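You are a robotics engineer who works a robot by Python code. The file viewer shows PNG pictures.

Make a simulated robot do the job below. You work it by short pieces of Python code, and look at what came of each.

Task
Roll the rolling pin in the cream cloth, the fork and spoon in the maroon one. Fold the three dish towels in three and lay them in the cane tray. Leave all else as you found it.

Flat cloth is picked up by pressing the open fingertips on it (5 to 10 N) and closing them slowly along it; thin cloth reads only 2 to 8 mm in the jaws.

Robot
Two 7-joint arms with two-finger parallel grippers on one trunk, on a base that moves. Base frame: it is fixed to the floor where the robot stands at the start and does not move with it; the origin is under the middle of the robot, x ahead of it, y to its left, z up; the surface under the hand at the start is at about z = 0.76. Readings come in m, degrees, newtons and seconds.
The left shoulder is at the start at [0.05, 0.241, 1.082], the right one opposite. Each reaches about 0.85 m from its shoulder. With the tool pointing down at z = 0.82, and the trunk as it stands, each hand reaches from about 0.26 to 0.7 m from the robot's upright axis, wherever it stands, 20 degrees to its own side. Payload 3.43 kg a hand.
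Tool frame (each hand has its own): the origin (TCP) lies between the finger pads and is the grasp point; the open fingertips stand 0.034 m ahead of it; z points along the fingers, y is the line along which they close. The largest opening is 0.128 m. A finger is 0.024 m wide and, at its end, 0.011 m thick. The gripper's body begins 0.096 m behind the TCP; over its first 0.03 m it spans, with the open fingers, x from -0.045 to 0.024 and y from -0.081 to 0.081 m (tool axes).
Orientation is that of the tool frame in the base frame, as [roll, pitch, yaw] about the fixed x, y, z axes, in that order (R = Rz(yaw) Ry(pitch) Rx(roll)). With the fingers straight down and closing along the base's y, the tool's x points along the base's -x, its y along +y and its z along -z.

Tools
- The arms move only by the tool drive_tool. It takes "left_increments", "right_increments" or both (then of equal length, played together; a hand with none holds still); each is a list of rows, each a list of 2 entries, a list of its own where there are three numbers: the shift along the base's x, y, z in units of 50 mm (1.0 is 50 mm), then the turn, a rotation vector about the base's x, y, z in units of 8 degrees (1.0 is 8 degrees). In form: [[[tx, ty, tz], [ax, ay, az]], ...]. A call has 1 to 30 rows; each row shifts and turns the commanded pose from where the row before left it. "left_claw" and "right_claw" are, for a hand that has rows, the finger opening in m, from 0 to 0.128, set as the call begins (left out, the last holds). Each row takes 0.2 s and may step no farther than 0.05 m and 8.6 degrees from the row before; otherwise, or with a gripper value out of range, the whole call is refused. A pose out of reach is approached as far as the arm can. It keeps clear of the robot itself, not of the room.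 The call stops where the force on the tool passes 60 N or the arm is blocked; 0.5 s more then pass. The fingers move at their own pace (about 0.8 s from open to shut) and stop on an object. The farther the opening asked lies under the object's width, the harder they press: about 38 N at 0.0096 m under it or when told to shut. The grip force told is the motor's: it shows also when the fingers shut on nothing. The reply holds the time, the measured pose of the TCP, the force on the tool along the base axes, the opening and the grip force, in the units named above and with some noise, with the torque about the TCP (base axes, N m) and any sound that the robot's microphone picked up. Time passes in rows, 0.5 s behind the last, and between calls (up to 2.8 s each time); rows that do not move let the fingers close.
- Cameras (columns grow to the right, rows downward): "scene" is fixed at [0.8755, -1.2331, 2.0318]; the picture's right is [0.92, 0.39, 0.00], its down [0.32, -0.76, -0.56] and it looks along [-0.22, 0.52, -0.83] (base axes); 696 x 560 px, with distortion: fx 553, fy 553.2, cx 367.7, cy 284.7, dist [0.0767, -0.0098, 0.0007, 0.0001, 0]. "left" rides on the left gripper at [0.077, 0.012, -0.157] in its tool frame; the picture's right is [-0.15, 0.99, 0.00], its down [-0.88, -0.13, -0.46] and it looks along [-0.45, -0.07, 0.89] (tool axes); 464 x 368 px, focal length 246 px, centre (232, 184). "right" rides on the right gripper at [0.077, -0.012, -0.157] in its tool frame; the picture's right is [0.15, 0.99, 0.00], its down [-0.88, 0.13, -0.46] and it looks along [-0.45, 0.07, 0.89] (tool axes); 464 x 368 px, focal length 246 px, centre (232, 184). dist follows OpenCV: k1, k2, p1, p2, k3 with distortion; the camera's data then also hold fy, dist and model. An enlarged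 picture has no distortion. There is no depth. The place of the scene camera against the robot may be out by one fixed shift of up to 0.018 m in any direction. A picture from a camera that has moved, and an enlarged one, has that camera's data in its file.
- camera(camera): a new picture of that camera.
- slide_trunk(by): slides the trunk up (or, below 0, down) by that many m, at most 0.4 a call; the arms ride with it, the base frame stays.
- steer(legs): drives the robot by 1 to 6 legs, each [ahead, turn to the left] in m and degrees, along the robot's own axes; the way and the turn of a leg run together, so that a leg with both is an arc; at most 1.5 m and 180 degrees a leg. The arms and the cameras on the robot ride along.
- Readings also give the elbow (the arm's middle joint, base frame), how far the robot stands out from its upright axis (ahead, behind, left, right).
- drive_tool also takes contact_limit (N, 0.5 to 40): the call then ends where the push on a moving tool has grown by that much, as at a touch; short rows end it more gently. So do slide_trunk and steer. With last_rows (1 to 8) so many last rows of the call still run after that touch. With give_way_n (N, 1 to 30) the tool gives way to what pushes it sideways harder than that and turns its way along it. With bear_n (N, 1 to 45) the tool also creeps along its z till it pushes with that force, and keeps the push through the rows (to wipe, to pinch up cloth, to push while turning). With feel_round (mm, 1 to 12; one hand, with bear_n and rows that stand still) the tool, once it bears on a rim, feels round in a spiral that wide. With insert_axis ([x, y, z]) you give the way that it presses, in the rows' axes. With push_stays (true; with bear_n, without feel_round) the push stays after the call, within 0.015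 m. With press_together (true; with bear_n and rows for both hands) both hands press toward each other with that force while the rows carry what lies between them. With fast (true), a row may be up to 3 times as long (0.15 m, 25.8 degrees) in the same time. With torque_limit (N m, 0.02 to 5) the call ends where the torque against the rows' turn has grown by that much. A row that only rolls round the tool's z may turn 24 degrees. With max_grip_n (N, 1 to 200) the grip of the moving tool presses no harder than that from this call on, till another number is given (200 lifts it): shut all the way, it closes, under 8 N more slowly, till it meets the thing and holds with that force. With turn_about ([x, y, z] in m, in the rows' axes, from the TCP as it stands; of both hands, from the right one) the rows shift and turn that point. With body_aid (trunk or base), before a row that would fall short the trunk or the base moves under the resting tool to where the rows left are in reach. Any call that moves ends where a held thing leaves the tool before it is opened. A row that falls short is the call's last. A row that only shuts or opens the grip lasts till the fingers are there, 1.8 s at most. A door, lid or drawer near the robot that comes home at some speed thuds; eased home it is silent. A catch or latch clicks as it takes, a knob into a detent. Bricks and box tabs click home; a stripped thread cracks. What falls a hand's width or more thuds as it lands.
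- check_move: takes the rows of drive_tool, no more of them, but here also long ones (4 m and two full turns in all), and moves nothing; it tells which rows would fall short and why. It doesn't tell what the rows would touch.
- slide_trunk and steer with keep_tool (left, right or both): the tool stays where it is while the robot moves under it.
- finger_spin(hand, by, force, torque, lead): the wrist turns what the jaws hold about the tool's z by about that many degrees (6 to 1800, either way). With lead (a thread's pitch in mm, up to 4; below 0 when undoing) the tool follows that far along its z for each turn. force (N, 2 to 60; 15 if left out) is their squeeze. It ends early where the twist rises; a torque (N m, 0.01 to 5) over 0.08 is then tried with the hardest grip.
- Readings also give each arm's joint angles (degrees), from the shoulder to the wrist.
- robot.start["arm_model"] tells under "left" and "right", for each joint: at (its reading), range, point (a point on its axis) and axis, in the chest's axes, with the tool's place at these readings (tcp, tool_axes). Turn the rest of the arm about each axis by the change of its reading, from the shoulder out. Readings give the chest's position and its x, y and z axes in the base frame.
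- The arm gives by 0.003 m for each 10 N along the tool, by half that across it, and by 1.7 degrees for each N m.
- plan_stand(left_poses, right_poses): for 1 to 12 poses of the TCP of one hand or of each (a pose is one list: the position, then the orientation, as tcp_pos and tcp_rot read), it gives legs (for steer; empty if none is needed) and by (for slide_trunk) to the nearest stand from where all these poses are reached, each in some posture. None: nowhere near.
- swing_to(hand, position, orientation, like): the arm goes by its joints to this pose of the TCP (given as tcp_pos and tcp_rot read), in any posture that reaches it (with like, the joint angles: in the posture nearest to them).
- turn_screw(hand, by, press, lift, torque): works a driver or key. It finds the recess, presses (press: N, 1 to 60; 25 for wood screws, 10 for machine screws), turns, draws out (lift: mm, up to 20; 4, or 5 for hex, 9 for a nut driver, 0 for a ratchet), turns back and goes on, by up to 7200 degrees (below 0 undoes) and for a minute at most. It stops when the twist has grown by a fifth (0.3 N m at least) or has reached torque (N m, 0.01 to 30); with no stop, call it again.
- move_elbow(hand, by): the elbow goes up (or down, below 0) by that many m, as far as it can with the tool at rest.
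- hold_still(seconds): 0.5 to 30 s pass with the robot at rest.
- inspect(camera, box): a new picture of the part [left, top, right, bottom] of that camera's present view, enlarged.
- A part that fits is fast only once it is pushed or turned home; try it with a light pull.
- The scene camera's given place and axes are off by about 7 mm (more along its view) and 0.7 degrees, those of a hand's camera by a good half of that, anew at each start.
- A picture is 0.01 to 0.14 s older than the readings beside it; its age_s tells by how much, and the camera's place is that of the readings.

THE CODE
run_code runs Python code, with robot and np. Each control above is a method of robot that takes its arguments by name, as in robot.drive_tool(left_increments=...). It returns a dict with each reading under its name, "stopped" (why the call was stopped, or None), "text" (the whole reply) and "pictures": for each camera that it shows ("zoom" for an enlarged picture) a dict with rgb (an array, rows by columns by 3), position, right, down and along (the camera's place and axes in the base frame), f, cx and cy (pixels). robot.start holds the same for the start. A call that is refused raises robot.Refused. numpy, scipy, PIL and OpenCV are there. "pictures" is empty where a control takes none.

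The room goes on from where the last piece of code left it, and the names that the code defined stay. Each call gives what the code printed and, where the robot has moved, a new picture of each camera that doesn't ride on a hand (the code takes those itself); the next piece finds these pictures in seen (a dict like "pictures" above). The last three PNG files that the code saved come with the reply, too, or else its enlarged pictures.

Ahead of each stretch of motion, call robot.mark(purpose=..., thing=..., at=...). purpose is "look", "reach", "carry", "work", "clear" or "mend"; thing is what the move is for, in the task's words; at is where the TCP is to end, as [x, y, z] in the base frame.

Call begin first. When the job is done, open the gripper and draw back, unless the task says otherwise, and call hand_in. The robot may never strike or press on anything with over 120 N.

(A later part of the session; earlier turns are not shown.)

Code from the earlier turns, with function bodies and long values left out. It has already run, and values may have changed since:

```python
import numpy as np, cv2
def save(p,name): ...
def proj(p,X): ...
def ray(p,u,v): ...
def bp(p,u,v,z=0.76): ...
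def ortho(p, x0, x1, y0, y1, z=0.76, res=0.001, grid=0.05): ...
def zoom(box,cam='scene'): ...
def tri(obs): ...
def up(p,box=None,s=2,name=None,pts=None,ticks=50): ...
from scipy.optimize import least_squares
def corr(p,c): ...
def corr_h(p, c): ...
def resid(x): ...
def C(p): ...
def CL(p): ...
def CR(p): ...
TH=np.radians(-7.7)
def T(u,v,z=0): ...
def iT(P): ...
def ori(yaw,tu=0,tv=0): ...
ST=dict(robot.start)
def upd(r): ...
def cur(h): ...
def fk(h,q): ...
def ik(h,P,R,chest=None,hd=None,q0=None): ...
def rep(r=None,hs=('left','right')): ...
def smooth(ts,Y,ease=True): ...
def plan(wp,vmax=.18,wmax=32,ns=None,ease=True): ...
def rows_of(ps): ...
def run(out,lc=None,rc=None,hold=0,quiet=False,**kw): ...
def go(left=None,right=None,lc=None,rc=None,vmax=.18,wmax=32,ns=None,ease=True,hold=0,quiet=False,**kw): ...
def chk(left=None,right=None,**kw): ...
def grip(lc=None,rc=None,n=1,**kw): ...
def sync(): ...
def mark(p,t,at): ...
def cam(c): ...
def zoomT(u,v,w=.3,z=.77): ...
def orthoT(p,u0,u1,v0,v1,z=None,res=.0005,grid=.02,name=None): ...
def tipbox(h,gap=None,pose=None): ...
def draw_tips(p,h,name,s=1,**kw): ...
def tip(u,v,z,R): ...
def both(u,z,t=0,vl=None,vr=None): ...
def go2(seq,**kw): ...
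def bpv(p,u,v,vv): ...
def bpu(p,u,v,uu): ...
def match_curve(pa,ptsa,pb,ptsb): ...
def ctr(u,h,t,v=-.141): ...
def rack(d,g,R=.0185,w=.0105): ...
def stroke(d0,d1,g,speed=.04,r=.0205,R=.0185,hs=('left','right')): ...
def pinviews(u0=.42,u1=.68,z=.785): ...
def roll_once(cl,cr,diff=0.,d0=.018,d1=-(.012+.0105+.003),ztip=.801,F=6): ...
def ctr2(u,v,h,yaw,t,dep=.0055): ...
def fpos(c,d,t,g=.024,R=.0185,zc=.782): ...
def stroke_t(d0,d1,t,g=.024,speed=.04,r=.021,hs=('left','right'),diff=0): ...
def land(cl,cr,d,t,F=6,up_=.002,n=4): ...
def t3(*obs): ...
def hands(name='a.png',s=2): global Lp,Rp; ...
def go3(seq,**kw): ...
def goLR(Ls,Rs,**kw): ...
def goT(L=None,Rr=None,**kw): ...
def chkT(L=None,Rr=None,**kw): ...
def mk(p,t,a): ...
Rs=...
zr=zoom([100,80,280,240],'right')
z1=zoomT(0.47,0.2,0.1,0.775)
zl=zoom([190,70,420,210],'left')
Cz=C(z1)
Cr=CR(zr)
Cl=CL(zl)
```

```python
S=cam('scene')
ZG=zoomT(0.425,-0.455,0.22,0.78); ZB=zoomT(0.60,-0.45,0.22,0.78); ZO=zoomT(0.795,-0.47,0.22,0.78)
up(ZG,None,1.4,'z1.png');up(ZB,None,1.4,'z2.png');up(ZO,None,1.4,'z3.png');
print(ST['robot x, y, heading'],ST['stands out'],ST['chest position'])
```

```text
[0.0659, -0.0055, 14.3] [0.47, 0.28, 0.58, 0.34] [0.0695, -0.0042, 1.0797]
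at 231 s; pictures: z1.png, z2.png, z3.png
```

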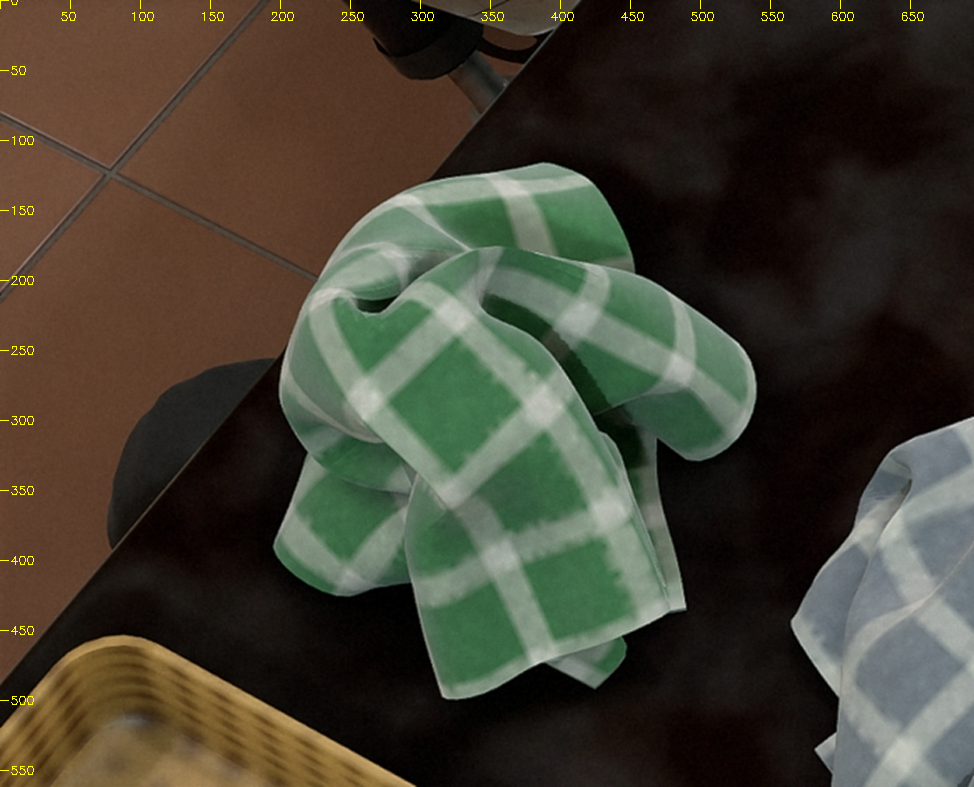

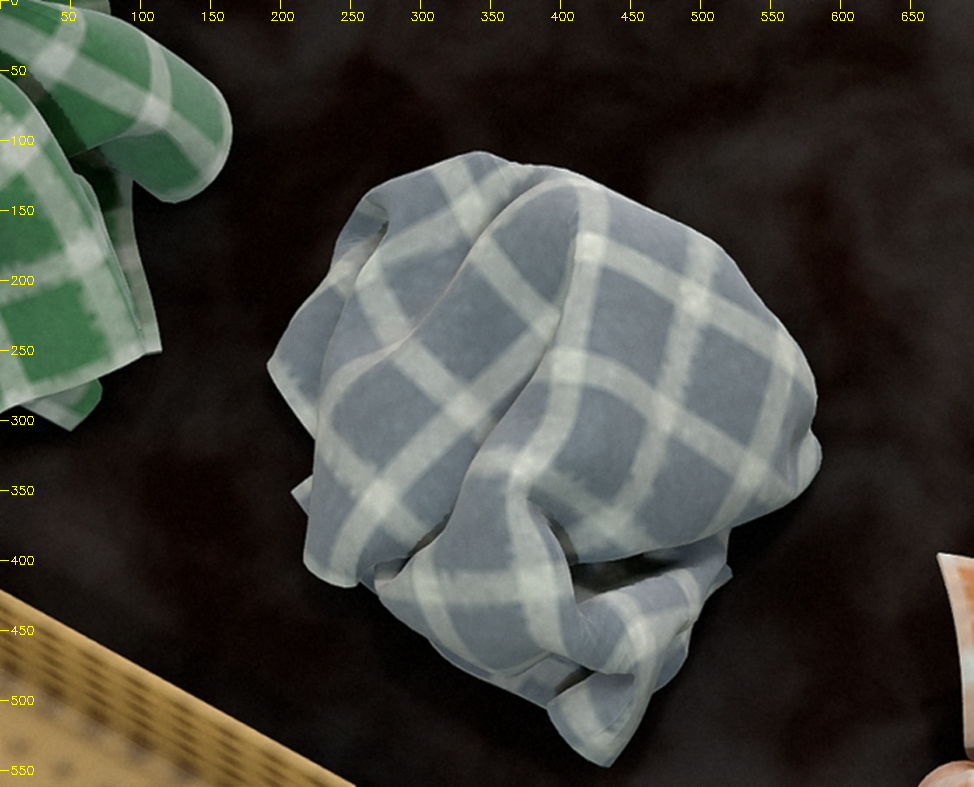

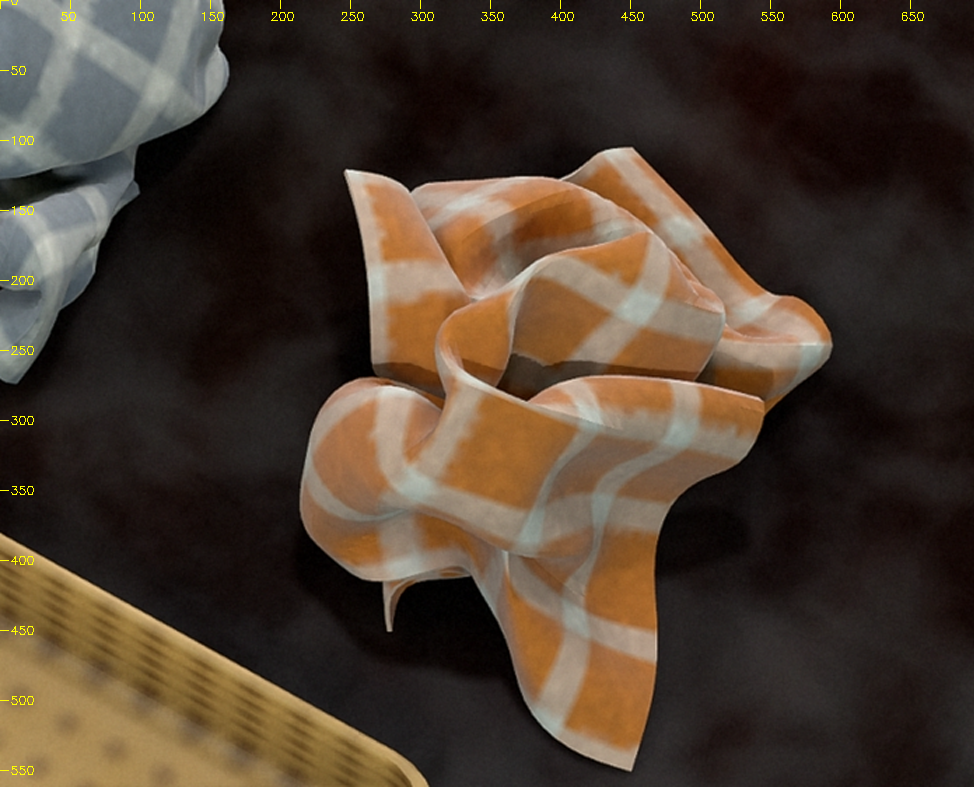

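```python
Cs=C(S)
zb=zoom([200,120,380,300]); zt=zoom([140,280,430,530])
up(zb,None,1.3,'z1.png'); up(zt,None,1.4,'z2.png')
Rp=cam('right'); up(Rp,None,2,'z3.png')
print(robot.start['stands out'], robot.start['text'][-1500:])
```

```text
[0.6, 0.28, 0.48, 0.61] time_s: 0.0
left_tcp_pos: [0.5503, 0.2984, 1.0187]
left_tcp_rot: [180.0, 0.0, -179.9]
left_contact_force: [0.0, 0.0, 0.0]
left_moment: [0.0, 0.0, 0.0]
left_finger_gap: 0.1282
left_finger_force: 0.0
left_joint angles: [120.9, 36.9, -112.2, 66.3, 113.3, -97.4, 26.2]
left_elbow: [0.276, 0.413, 1.208]
right_tcp_pos: [0.3298, -0.4997, 0.9317]
right_tcp_rot: [180.0, 0.0, -179.9]
right_contact_force: [0.0, 0.0, 0.0]
right_moment: [0.0, 0.0, 0.0]
right_finger_gap: 0.1282
right_finger_force: 0.0
right_joint angles: [49.6, 97.5, -37.6, 108.0, 98.6, -100.2, 13.6]
right_elbow: [0.039, -0.55, 1.112]
trunk travel left (down, up): [-0.253, 0.148]
robot x, y, heading: [0.0016, -0.0008, 0.0]
stands out: [0.6, 0.28, 0.48, 0.61]
chest position: [0.0, -0.0, 1.0816]
chest axes: [[1.0, 0.0, 0.0], [0.0, 1.0, 0.0], [0.0, 0.0, 1.0]]
at 231 s; pictures: z1.png, z2.png, z3.png
```

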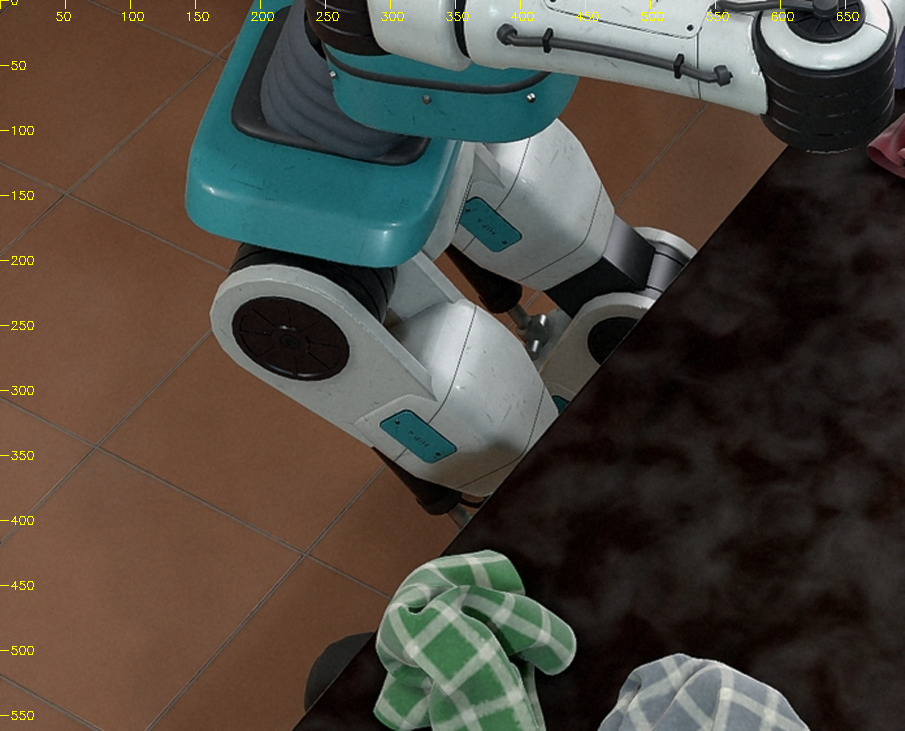

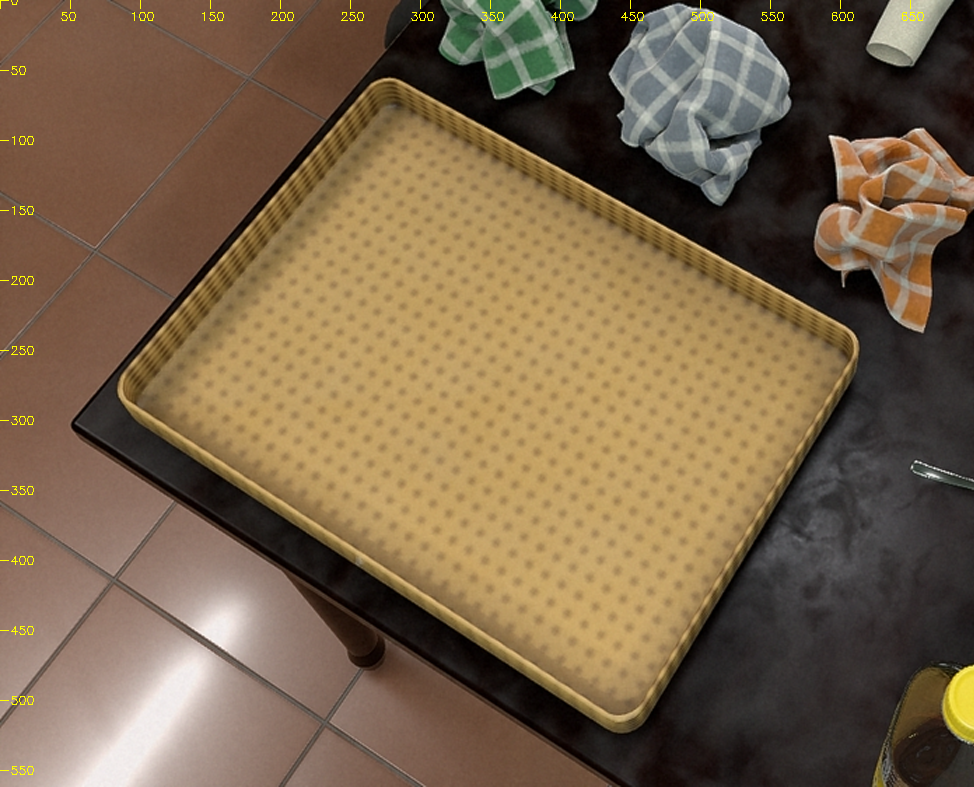

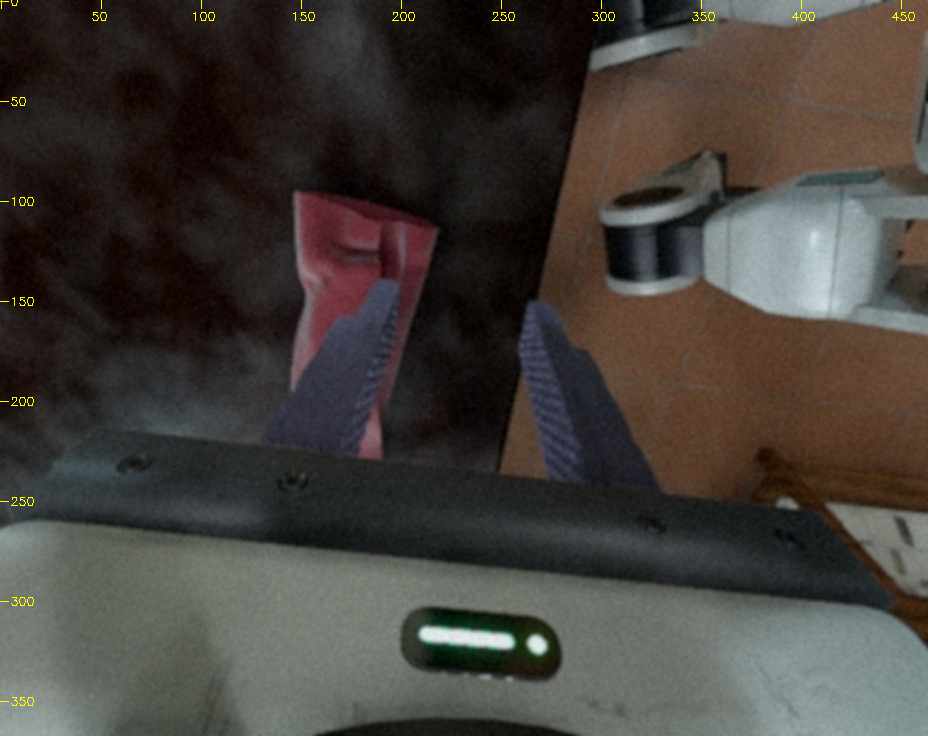

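```python
Ct=C(zt)
print('leg',iT(bp(Ct,262,465,0.02)))
for zz in (.785,.79,.795):
    print(zz,[iT(bp(Ct,*q,zz)).round(3)[:2] for q in [(262,68),(88,267),(92,290),(432,512),(462,506),(612,254),(605,238),(287,58)]])
print('floor',[iT(bp(Ct,*q,.764)).round(3)[:2] for q in [(272,82),(104,275),(290,76),(592,256)]])
print('table corner',iT(bp(Ct,52,303,.76)))
Cg,Cb,Co=C(ZG),C(ZB),C(ZO)
for nm,c,qs in (('g',Cg,[(490,435),(478,437),(425,490),(318,497),(196,390),(540,280),(390,117),(200,290)]),('b',Cb,[(191,262),(208,350),(435,546),(522,411),(340,108),(586,325)]),('o',Co,[(247,121),(452,550),(278,450),(545,285),(450,106),(594,245)])):
    for q in qs: print(nm,q,iT(bp(c,*q,.765)).round(3),iT(bp(c,*q,.785)).round(3))
# check pitch
print(np.linalg.norm(bp(Cb,495,212,.80)-bp(Cb,470,295,.80)),np.linalg.norm(bp(Cb,420,175,.80)-bp(Cb,495,212,.80)),np.linalg.norm(bp(Cg,322,225,.80)-bp(Cg,388,290,.80)),np.linalg.norm(bp(Cg,322,225,.80)-bp(Cg,260,283,.80)))
```

```text
leg [ 0.4279 -0.8599  0.02  ]
0.785 [array([ 0.383, -0.598]), array([ 0.38 , -0.887]), array([ 0.401, -0.904]), array([ 0.824, -0.904]), array([ 0.845, -0.885]), array([ 0.842, -0.589]), array([ 0.827, -0.576]), array([ 0.4  , -0.572])]
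0.79 [array([ 0.386, -0.6  ]), array([ 0.383, -0.888]), array([ 0.404, -0.905]), array([ 0.825, -0.905]), array([ 0.846, -0.886]), array([ 0.843, -0.591]), array([ 0.828, -0.579]), array([ 0.402, -0.574])]
0.795 [array([ 0.389, -0.602]), array([ 0.386, -0.889]), array([ 0.406, -0.906]), array([ 0.826, -0.906]), array([ 0.847, -0.887]), array([ 0.844, -0.593]), array([ 0.829, -0.581]), array([ 0.405, -0.576])]
floor [array([ 0.394, -0.598]), array([ 0.39 , -0.882]), array([ 0.407, -0.581]), array([ 0.822, -0.593])]
table corner [ 0.3626 -0.9327  0.76  ]
g (490, 435) [ 0.507 -0.477  0.765] [ 0.515 -0.487  0.785]
g (478, 437) [ 0.504 -0.48   0.765] [ 0.512 -0.49   0.785]
g (425, 490) [ 0.5   -0.511  0.765] [ 0.508 -0.521  0.785]
g (318, 497) [ 0.466 -0.535  0.765] [ 0.475 -0.544  0.785]
g (196, 390) [ 0.396 -0.52   0.765] [ 0.407 -0.529  0.785]
g (540, 280) [ 0.482 -0.405  0.765] [ 0.491 -0.416  0.785]
g (390, 117) [ 0.383 -0.369  0.765] [ 0.394 -0.381  0.785]
g (200, 290) [ 0.369 -0.481  0.765] [ 0.379 -0.49   0.785]
b (191, 262) [ 0.535 -0.466  0.765] [ 0.543 -0.476  0.785]
b (208, 350) [ 0.563 -0.496  0.765] [ 0.57  -0.505  0.785]
b (435, 546) [ 0.682 -0.523  0.765] [ 0.687 -0.532  0.785]
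b (522, 411) [ 0.679 -0.456  0.765] [ 0.685 -0.466  0.785]
b (340, 108) [ 0.545 -0.374  0.765] [ 0.553 -0.385  0.785]
b (586, 325) [ 0.681 -0.41   0.765] [ 0.687 -0.421  0.785]
o (247, 121) [ 0.724 -0.421  0.765] [ 0.729 -0.431  0.785]
o (452, 550) [ 0.874 -0.536  0.765] [ 0.877 -0.545  0.785]
o (278, 450) [ 0.802 -0.535  0.765] [ 0.806 -0.544  0.785]
o (545, 285) [ 0.854 -0.424  0.765] [ 0.857 -0.435  0.785]
o (450, 106) [ 0.787 -0.374  0.765] [ 0.791 -0.386  0.785]
o (594, 245) [ 0.862 -0.4    0.765] [ 0.865 -0.411  0.785]
0.0386892508148961 0.03343797755209076 0.04199281770667238 0.0356781035770552
at 231 s; pictures: none, as the robot has not moved
```

```python
def base():
    x,y,h=ST['robot x, y, heading']; p=iT(np.array([x,y,0])); return np.array([p[0],p[1],h-np.degrees(TH)])
def simlegs(b,legs):
    u,v,h=b
    for d,t in legs:
        n=50
        for i in range(n):
            h+=t/n/2; u+=d/n*np.cos(np.radians(h)); v+=d/n*np.sin(np.radians(h)); h+=t/n/2
    return np.array([u,v,h])
b=base(); print(b)
s=least_squares(lambda x:simlegs(b,[(-.03,x[0]-b[2]),(x[1],0),(.2,-x[0])])[:2]-[.11,-.64],[-96,.45]); print(s.x)
legs=[[-.03,float(s.x[0]-b[2])],[float(s.x[1]),0],[.2,float(-s.x[0])]]
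def rel(a,l,b=None):
    b=base() if b is None else b; c,s_=np.cos(np.radians(b[2])),np.sin(np.radians(b[2])); return b[0]+a*c-l*s_,b[1]+a*s_+l*c
l=rel(.37,.19); r=rel(.36,-.16)
Ls=[(.405,.32,.87,35,30),(l[0],l[1],.93,b[2]+120,0)]; Rs=[(.41,.10,.88,272,0),(r[0],r[1],.93,b[2]+250,0)]
sync(); chkT(Ls,Rs,wmax=42); print(legs,l,r)
```

```text
[ 0.066   0.0034 22.    ]
[-95.9496   0.5294]
23 rows: every row is in reach
[[-0.03, -117.94964782206671], [0.5294402444977199, 0], [0.2, 95.94964782206671]] (np.float64(0.3379254903216964), np.float64(0.3181486539522109)) (np.float64(0.4597659594715977), np.float64(-0.010111761080323828))
at 231 s; pictures: scene
```

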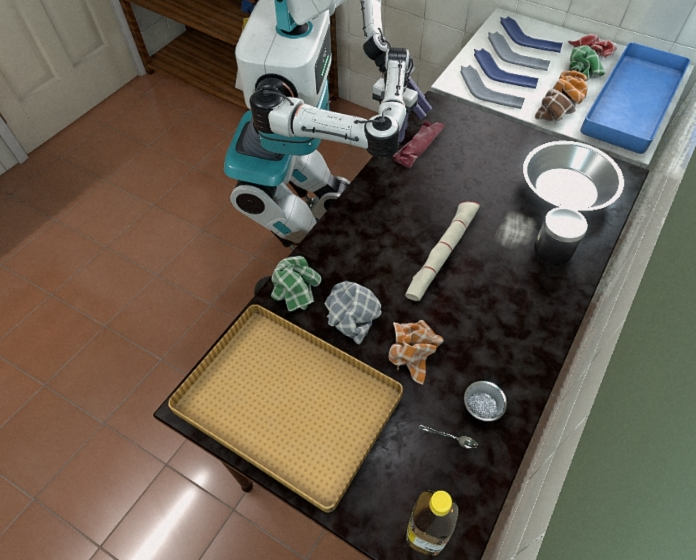

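```python
mark('clear','maroon cloth',tip(l[0],l[1],.93,ori(142)))
goT(Ls,Rs,lc=.035,rc=.035,wmax=42)
mark('reach','green dish towel',T(.48,-.45,.964))
r_=upd(robot.steer(legs=legs)); sync(); rep(r_); print(base())
hands()
```

```text
left uvz [0.3376 0.3183 0.9639] x [-0.79  0.62 -0.  ] z [ 0. -0. -1.] F [ 0.6  0.8 -0.4] gap 0.0353 gf 0.0 q [104.2, 49.3, -82.2, 119.4, 107.5, -101.3, 12.4]
right uvz [ 0.4603 -0.0103  0.9634] x [ 0.03 -1.   -0.  ] z [-0.  0. -1.] F [ 0.5 -0.1 -1.2] gap 0.0349 gf 0.0 q [102.8, 44.6, -80.1, 120.3, 107.6, -101.3, 8.6]
t 236.2 ["left joints allow a turn about the tool's z of: [180.0, -160.0]", "right joints allow a turn about the tool's z of: [170.0, -180.0]"]
left uvz [ 0.4836 -0.4579  0.9639] x [-0.49  0.87 -0.  ] z [ 0. -0. -1.] F [ 0.2  0.4 -0.7] gap 0.0353 gf 0.0 q [104.1, 49.3, -82.1, 119.4, 107.5, -101.4, 12.4]
right uvz [ 0.4705 -0.8086  0.9636] x [-0.35 -0.94 -0.  ] z [ 0.  0. -1.] F [ 0.5  0.9 -0.4] gap 0.0349 gf 0.0 q [102.7, 44.6, -79.9, 120.4, 107.6, -101.4, 8.6]
t 248.3 ['cut short: leg 3']
[ 0.117  -0.6454 -0.5   ]
at 248 s; pictures: scene, a.png
```

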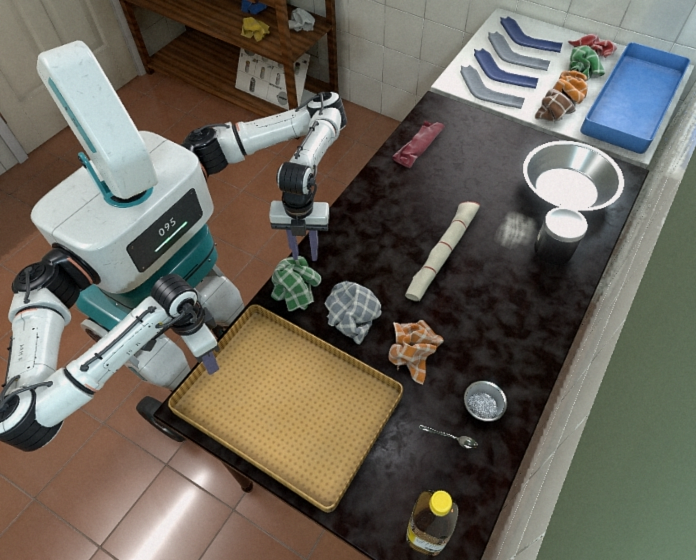

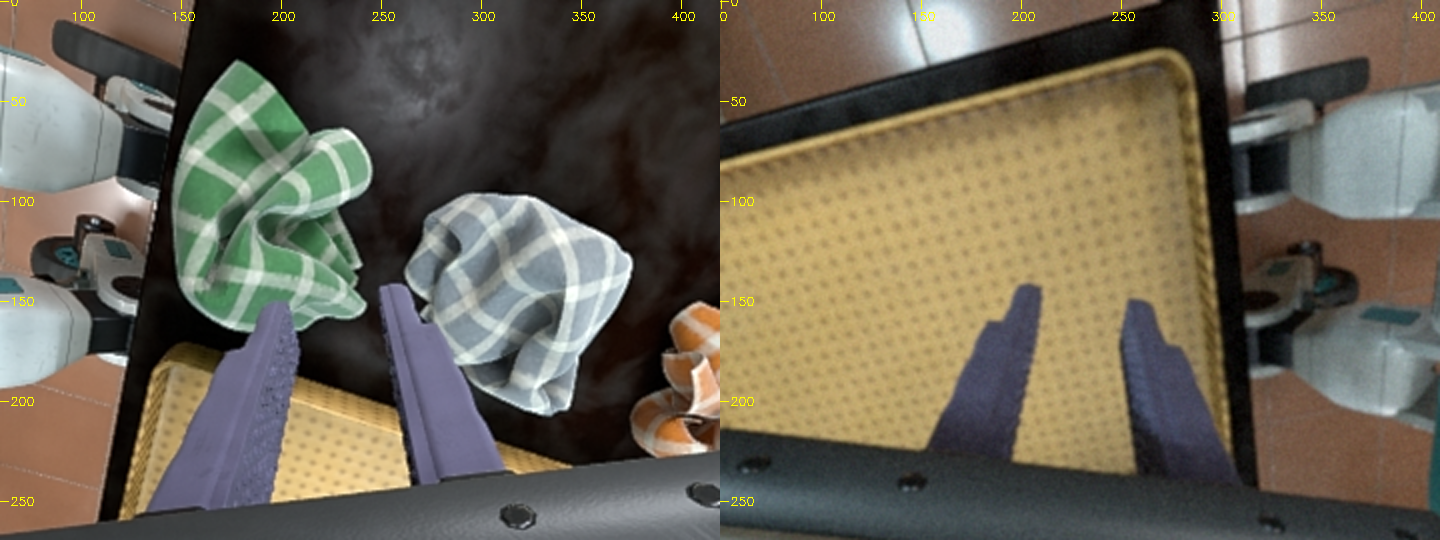

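```python
print(r_['text']); 
S=cam('scene')
zl=zoom([130,20,270,180],'left'); up(zl,None,2.2,'z1.png')
ZG=zoomT(0.445,-0.465,0.16,0.78); up(ZG,None,1.4,'z2.png');
```

```text
time_s: 248.3
left_tcp_pos: [0.4179, -0.5186, 0.9639]
left_tcp_rot: [-180.0, 0.1, 111.7]
left_contact_force: [0.3, 0.4, -0.7]
left_moment: [-0.26, 0.0, 0.03]
left_finger_gap: 0.0353
left_finger_force: 0.0
left_joint angles: [104.1, 49.3, -82.1, 119.4, 107.5, -101.4, 12.4]
left_elbow: [0.352, -0.232, 1.135]
right_tcp_pos: [0.3579, -0.8643, 0.9636]
right_tcp_rot: [-180.0, 0.1, -118.4]
right_contact_force: [0.6, 0.8, -0.4]
right_moment: [-0.09, 0.17, -0.03]
right_finger_gap: 0.0349
right_finger_force: 0.0
right_joint angles: [102.7, 44.6, -79.9, 120.4, 107.6, -101.4, 8.6]
right_elbow: [0.241, -1.133, 1.134]
trunk travel left (down, up): [-0.25, 0.151]
robot x, y, heading: [0.0295, -0.6553, -8.2]
stands out: [0.44, 0.28, 0.52, 0.51]
chest position: [0.0284, -0.6538, 1.0789]
chest axes: [[0.9899, -0.1421, 0.0001], [0.1421, 0.9899, 0.0001], [-0.0001, -0.0001, 1.0]]
cut short: leg 3
at 248 s; pictures: z1.png, z2.png
```

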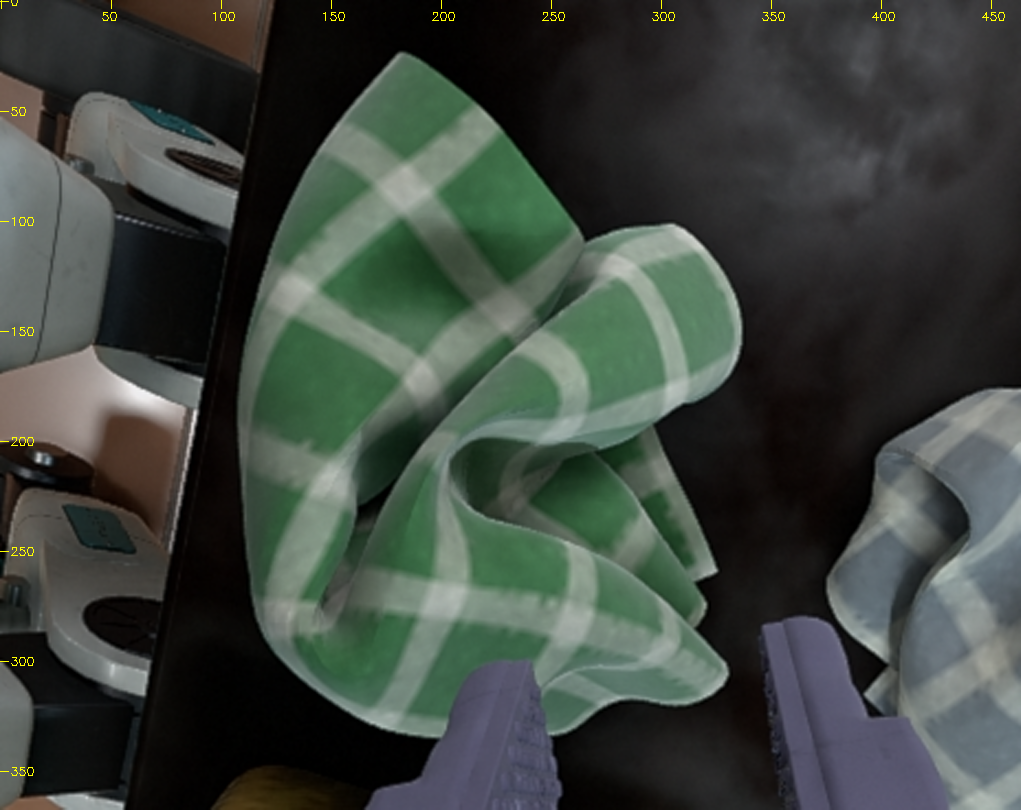

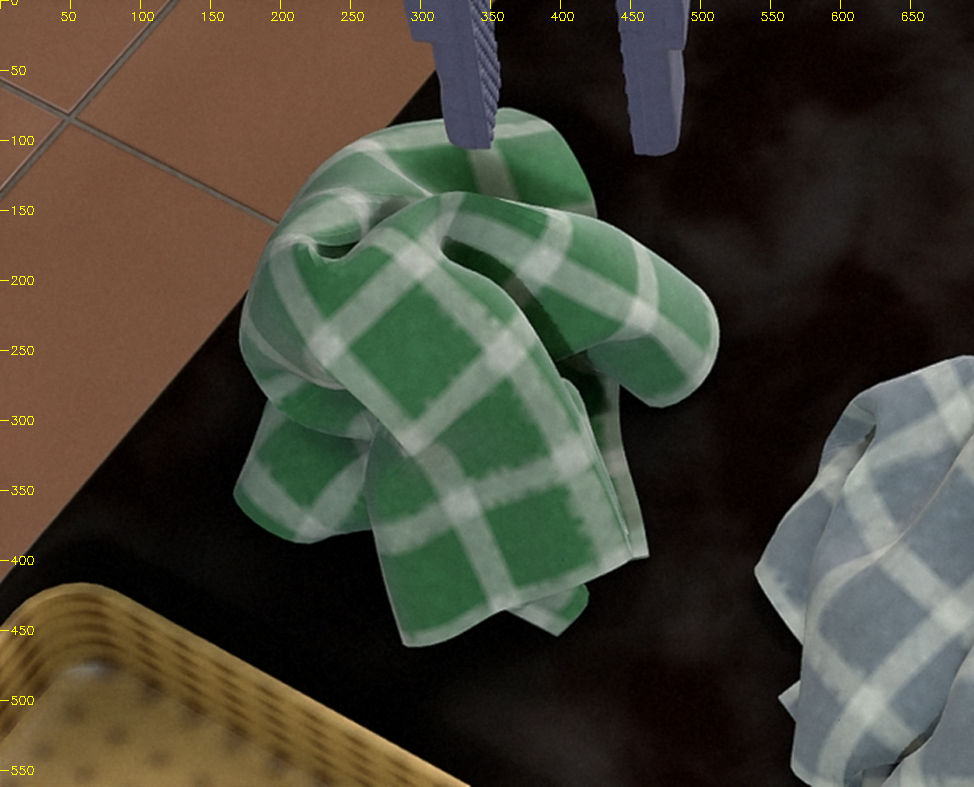

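```python
Cg=C(ZG); Cl=CL(zl)
for nm,a,b in [('corner00',(462,397),(326,260)),('cross1',(360,252),(262,284)),('cross2',(297,187),(205,268)),('cross3',(405,333),(303,293)),('lobeX',(462,225),(307,175)),('lobeX2',(390,185),(262,193)),('tip',(450,400),(330,305)),('back',(362,78),(183,24))]:
    print(nm,t3((Cg,*a),(Cl,*b)))
zl2=zoom([200,95,265,170],'left'); up(zl2,None,2,'z1.png')
ZG2=zoom([290,280,325,315]); up(ZG2,None,1.3,'z2.png');
```

```text
corner00 (array([ 0.5049, -0.475 ,  0.761 ]), np.float64(0.0001))
cross1 (array([ 0.4682, -0.4795,  0.838 ]), np.float64(0.0002))
cross2 (array([ 0.4393, -0.4762,  0.8548]), np.float64(0.0004))
cross3 (array([ 0.492 , -0.4861,  0.8102]), np.float64(0.0014))
lobeX (array([ 0.4736, -0.4261,  0.7952]), np.float64(0.0006))
lobeX2 (array([ 0.4531, -0.4395,  0.8229]), np.float64(0.0006))
tip (array([ 0.5139, -0.493 ,  0.79  ]), np.float64(0.0001))
back (array([ 0.3914, -0.3815,  0.7845]), np.float64(0.0023))
at 248 s; pictures: z1.png, z2.png
```

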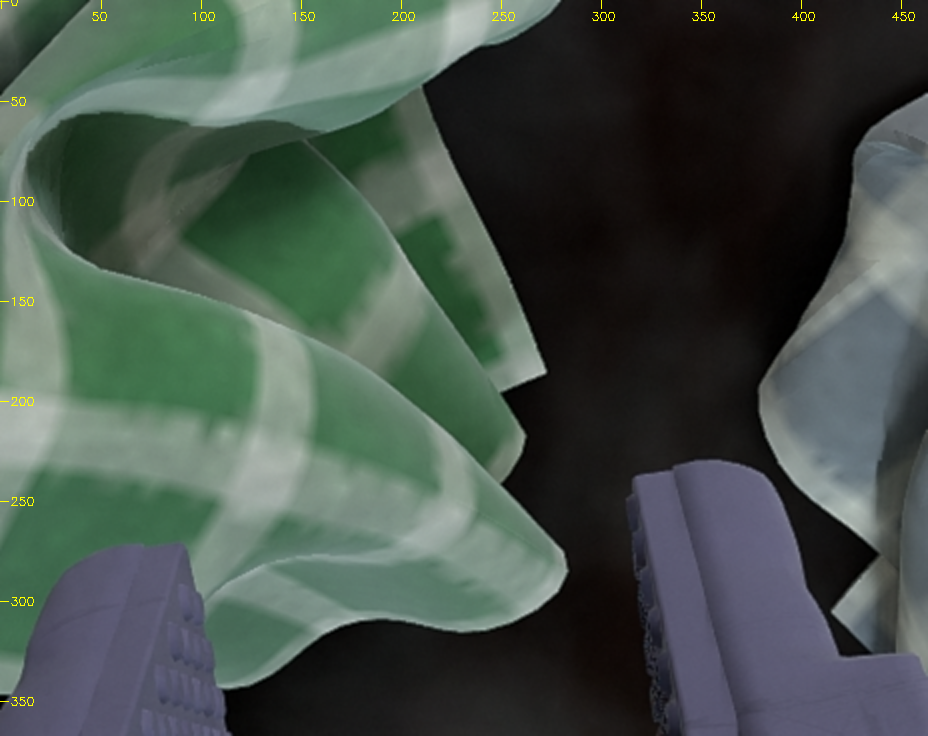

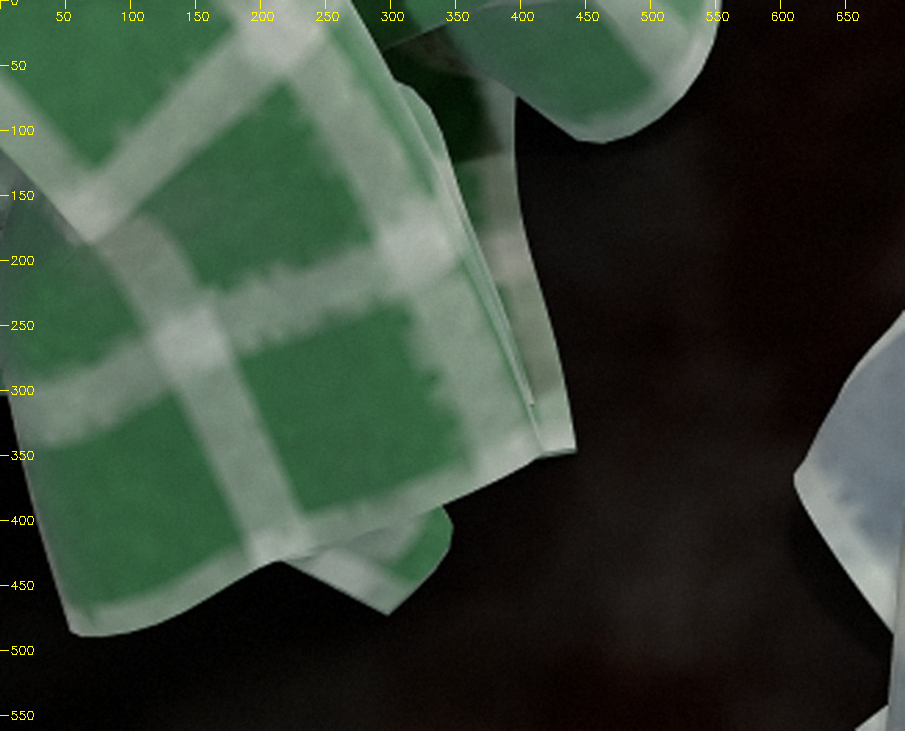

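```python
Cl2=CL(zl2); Cg2=C(ZG2)
for q in [(272,186),(240,113),(210,43),(248,196)]: print(q,iT(bp(Cl2,*q,.7612)).round(4))
print('mid fold end',t3((Cl2,262,218),(Cg2,347,405)), t3((Cl2,262,218),(Cg2,409,310)))
print('mid corner?',iT(bp(Cg2,298,472,.762)),iT(bp(Cg2,298,472,.775)))
print('corner',t3((Cl2,272,186),(Cg2,441,346)))
print('edge X',t3((Cl2,224,88),(Cg2,402,190)))
for q in [(150,68),(200,130),(262,218)]: print(q,[iT(bp(Cl2,*q,zz)).round(3) for zz in (.77,.785)])
```

```text
(272, 186) [ 0.5045 -0.4748  0.7612]
(240, 113) [ 0.4876 -0.458   0.7612]
(210, 43) [ 0.4725 -0.4425  0.7612]
(248, 196) [ 0.4989 -0.4803  0.7612]
mid fold end (array([ 0.5013, -0.4894,  0.7582]), np.float64(0.0056)) (array([ 0.5031, -0.4804,  0.7781]), np.float64(0.0001))
mid corner? [ 0.4989 -0.5103  0.762 ] [ 0.5044 -0.5163  0.775 ]
corner (array([ 0.5047, -0.475 ,  0.7604]), np.float64(0.0001))
edge X (array([ 0.4808, -0.4525,  0.7625]), np.float64(0.0003))
(150, 68) [array([ 0.459, -0.454,  0.77 ]), array([ 0.459, -0.451,  0.785])]
(200, 130) [array([ 0.478, -0.465,  0.77 ]), array([ 0.477, -0.461,  0.785])]
(262, 218) [array([ 0.504, -0.483,  0.77 ]), array([ 0.502, -0.479,  0.785])]
at 248 s; pictures: none, as the robot has not moved
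```

```python
Ls=[(.493,-.452,.86,70,0),(.4905,-.455,.815,46,0),(.4885,-.457,.785,45,0)]
mk('reach','green dish towel',(.4882,-.4573,.7615,45,0))
goT(Ls,None,lc=.031,wmax=42,vmax=.15)
zl=zoom([140,80,320,240],'left'); up(zl,None,2,'z1.png')
ZG=zoomT(0.475,-0.465,0.12,0.78); up(ZG,None,1.3,'z2.png');
```

```text
left uvz [ 0.4884 -0.4568  0.819 ] x [ 0.71  0.71 -0.  ] z [-0.  0. -1.] F [-0.4  0.9 -0.5] gap 0.0313 gf 0.0 q [85.7, 50.8, -89.4, 122.9, 86.5, -89.4, -62.6]
t 251.4 ["left joints allow a turn about the tool's z of: [110.0, -230.0]"]
at 251 s; pictures: scene, z1.png, z2.png
```

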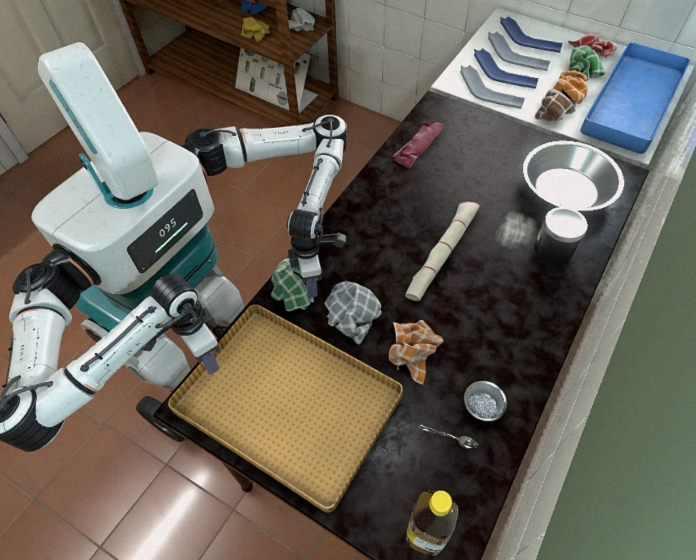

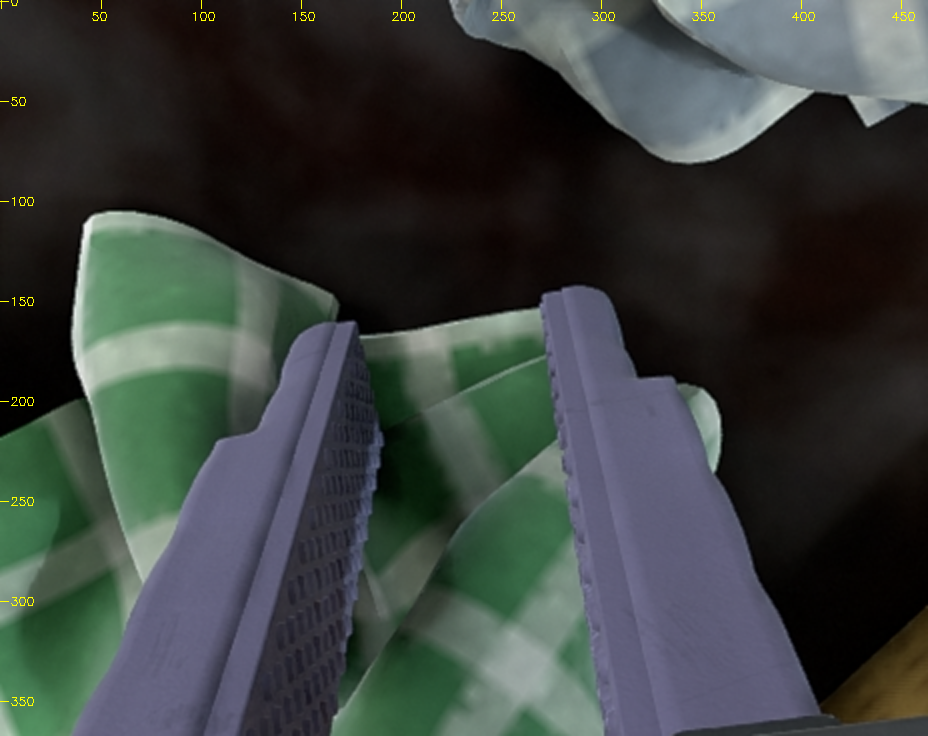

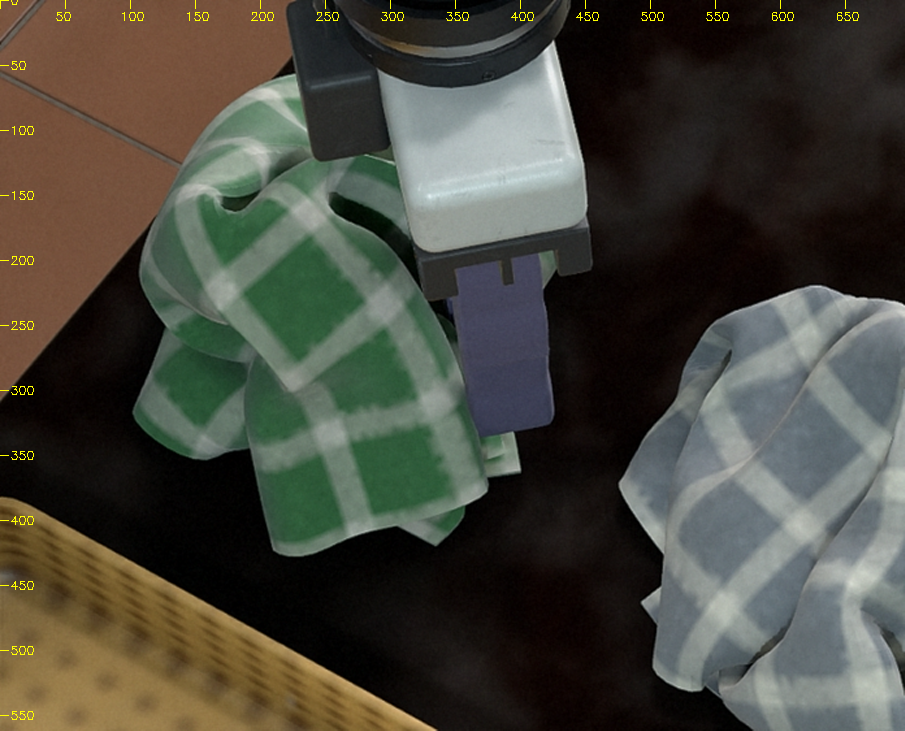

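```python
goT([(.4935,-.452,.775,45,0),(.4925,-.453,.7655,45,0),(.4872,-.4583,.7645,45,0)],None,ns=[1.5,1.5,2],quiet=True)
grip(lc=.031,n=3,bear_n=6,quiet=True)
grip(lc=0,n=5,bear_n=6)
mk('carry','green dish towel',(.51,-.45,.81,45,0))
goT([(.497,-.450,.775,45,0),(.512,-.445,.81,45,0)],None,lc=0,ns=[2,2])
zl=zoom([120,60,340,260],'left'); up(zl,None,2,'z1.png')
ZG=zoomT(0.475,-0.465,0.2,0.79); up(ZG,None,1.3,'z2.png');
```

```text
left uvz [ 0.487  -0.4581  0.7961] x [ 0.71  0.7  -0.  ] z [-0.01  0.   -1.  ] F [-1.2  1.3  6. ] gap 0.0018 gf 1.2 q [82.8, 50.5, -90.7, 122.5, 83.1, -87.4, -62.6]
t 259.7 ["left joints allow a turn about the tool's z of: [110.0, -230.0]"]
left uvz [ 0.5119 -0.4452  0.8421] x [ 0.71  0.71 -0.  ] z [-0. -0. -1.] F [-0.1  0.1 -1.7] gap 0.0 gf 29.2 q [87.4, 51.3, -86.5, 118.4, 89.3, -92.0, -67.4]
t 260.9 ["left joints allow a turn about the tool's z of: [100.0, -240.0]"]
at 261 s; pictures: scene, z1.png, z2.png
```

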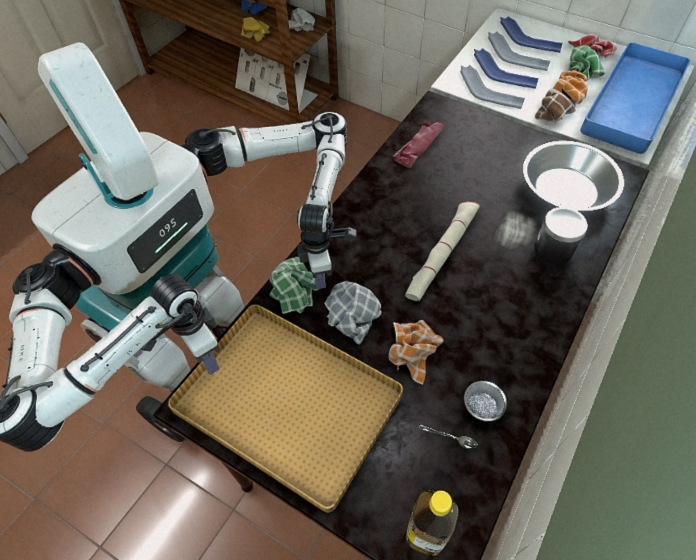

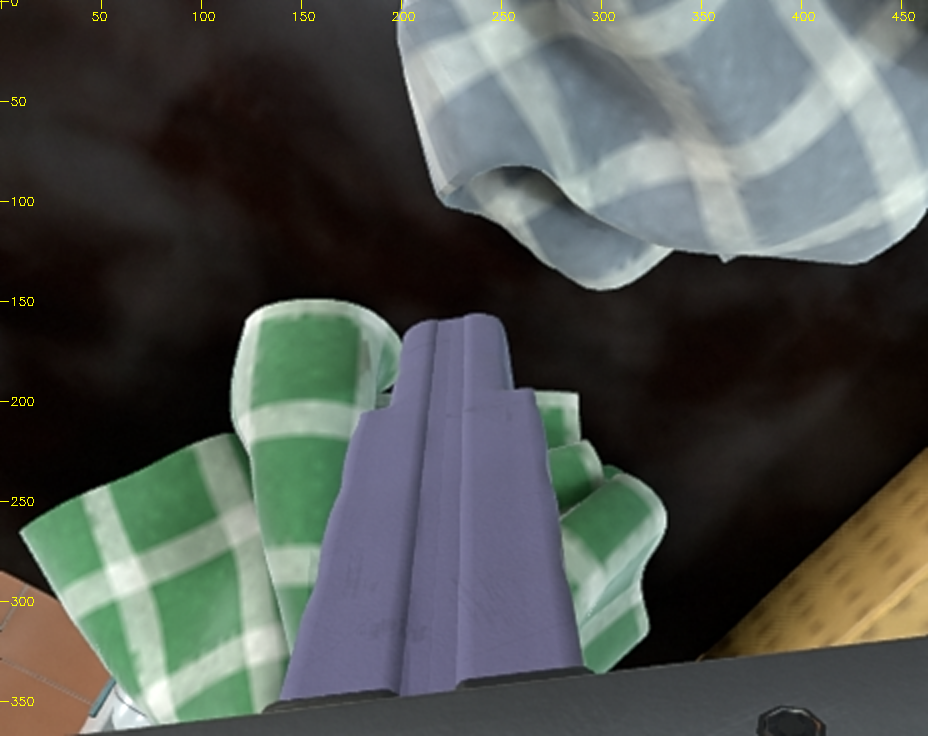

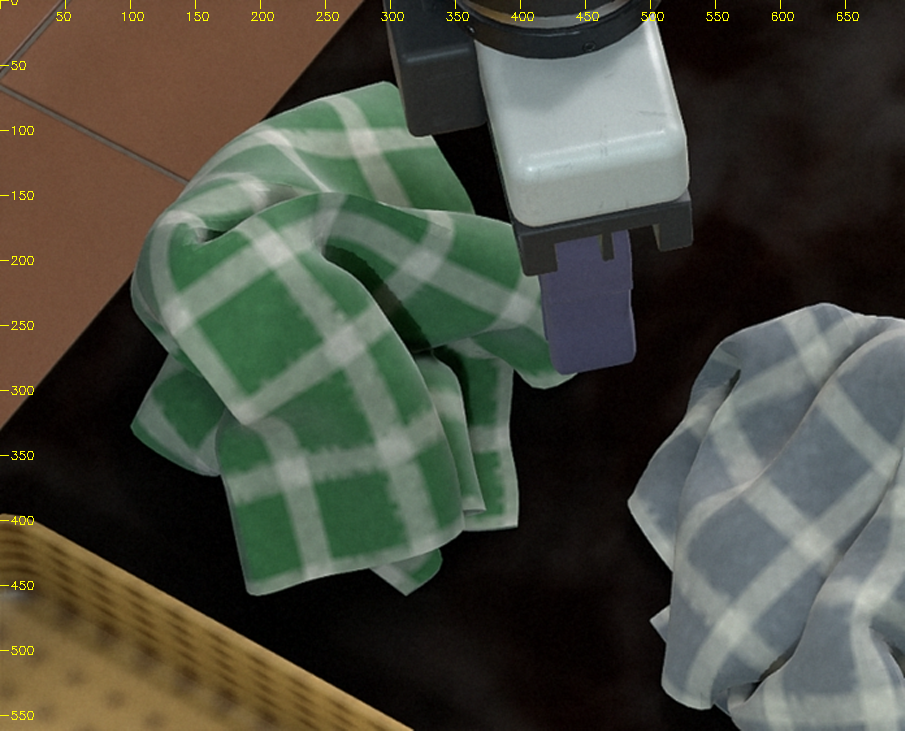

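```python
zl3=zoom([100,140,250,260],'left'); up(zl3,None,2,'z1.png')
ZG3=zoomT(0.41,-0.41,0.1,0.79); up(ZG3,None,1.3,'z2.png');
Cg=C(ZG); Cl=CL(zl)
print('corner',t3((Cg,296,63),(Cl,10,265)))
print('X1',t3((Cg,279,105),(Cl,62,288)))
print('edge stripe end',t3((Cg,332,112),(Cl,48,245)),t3((Cg,258,75),(Cl,36,310)))
print('c00',t3((Cg,398,404),(Cl,289,197)))
print('mid',t3((Cg,372,391),(Cl,293,222)))
```

```text
corner (array([ 0.3859, -0.3792,  0.7751]), np.float64(0.0008))
X1 (array([ 0.401 , -0.4095,  0.7904]), np.float64(0.0001))
edge stripe end (array([ 0.4114, -0.3911,  0.7742]), np.float64(0.0016)) (array([ 0.388 , -0.405 ,  0.7985]), np.float64(0.0015))
c00 (array([ 0.5092, -0.4868,  0.7595]), np.float64(0.0004))
mid (array([ 0.5025, -0.4934,  0.7726]), np.float64(0.0002))
at 261 s; pictures: z1.png, z2.png
```

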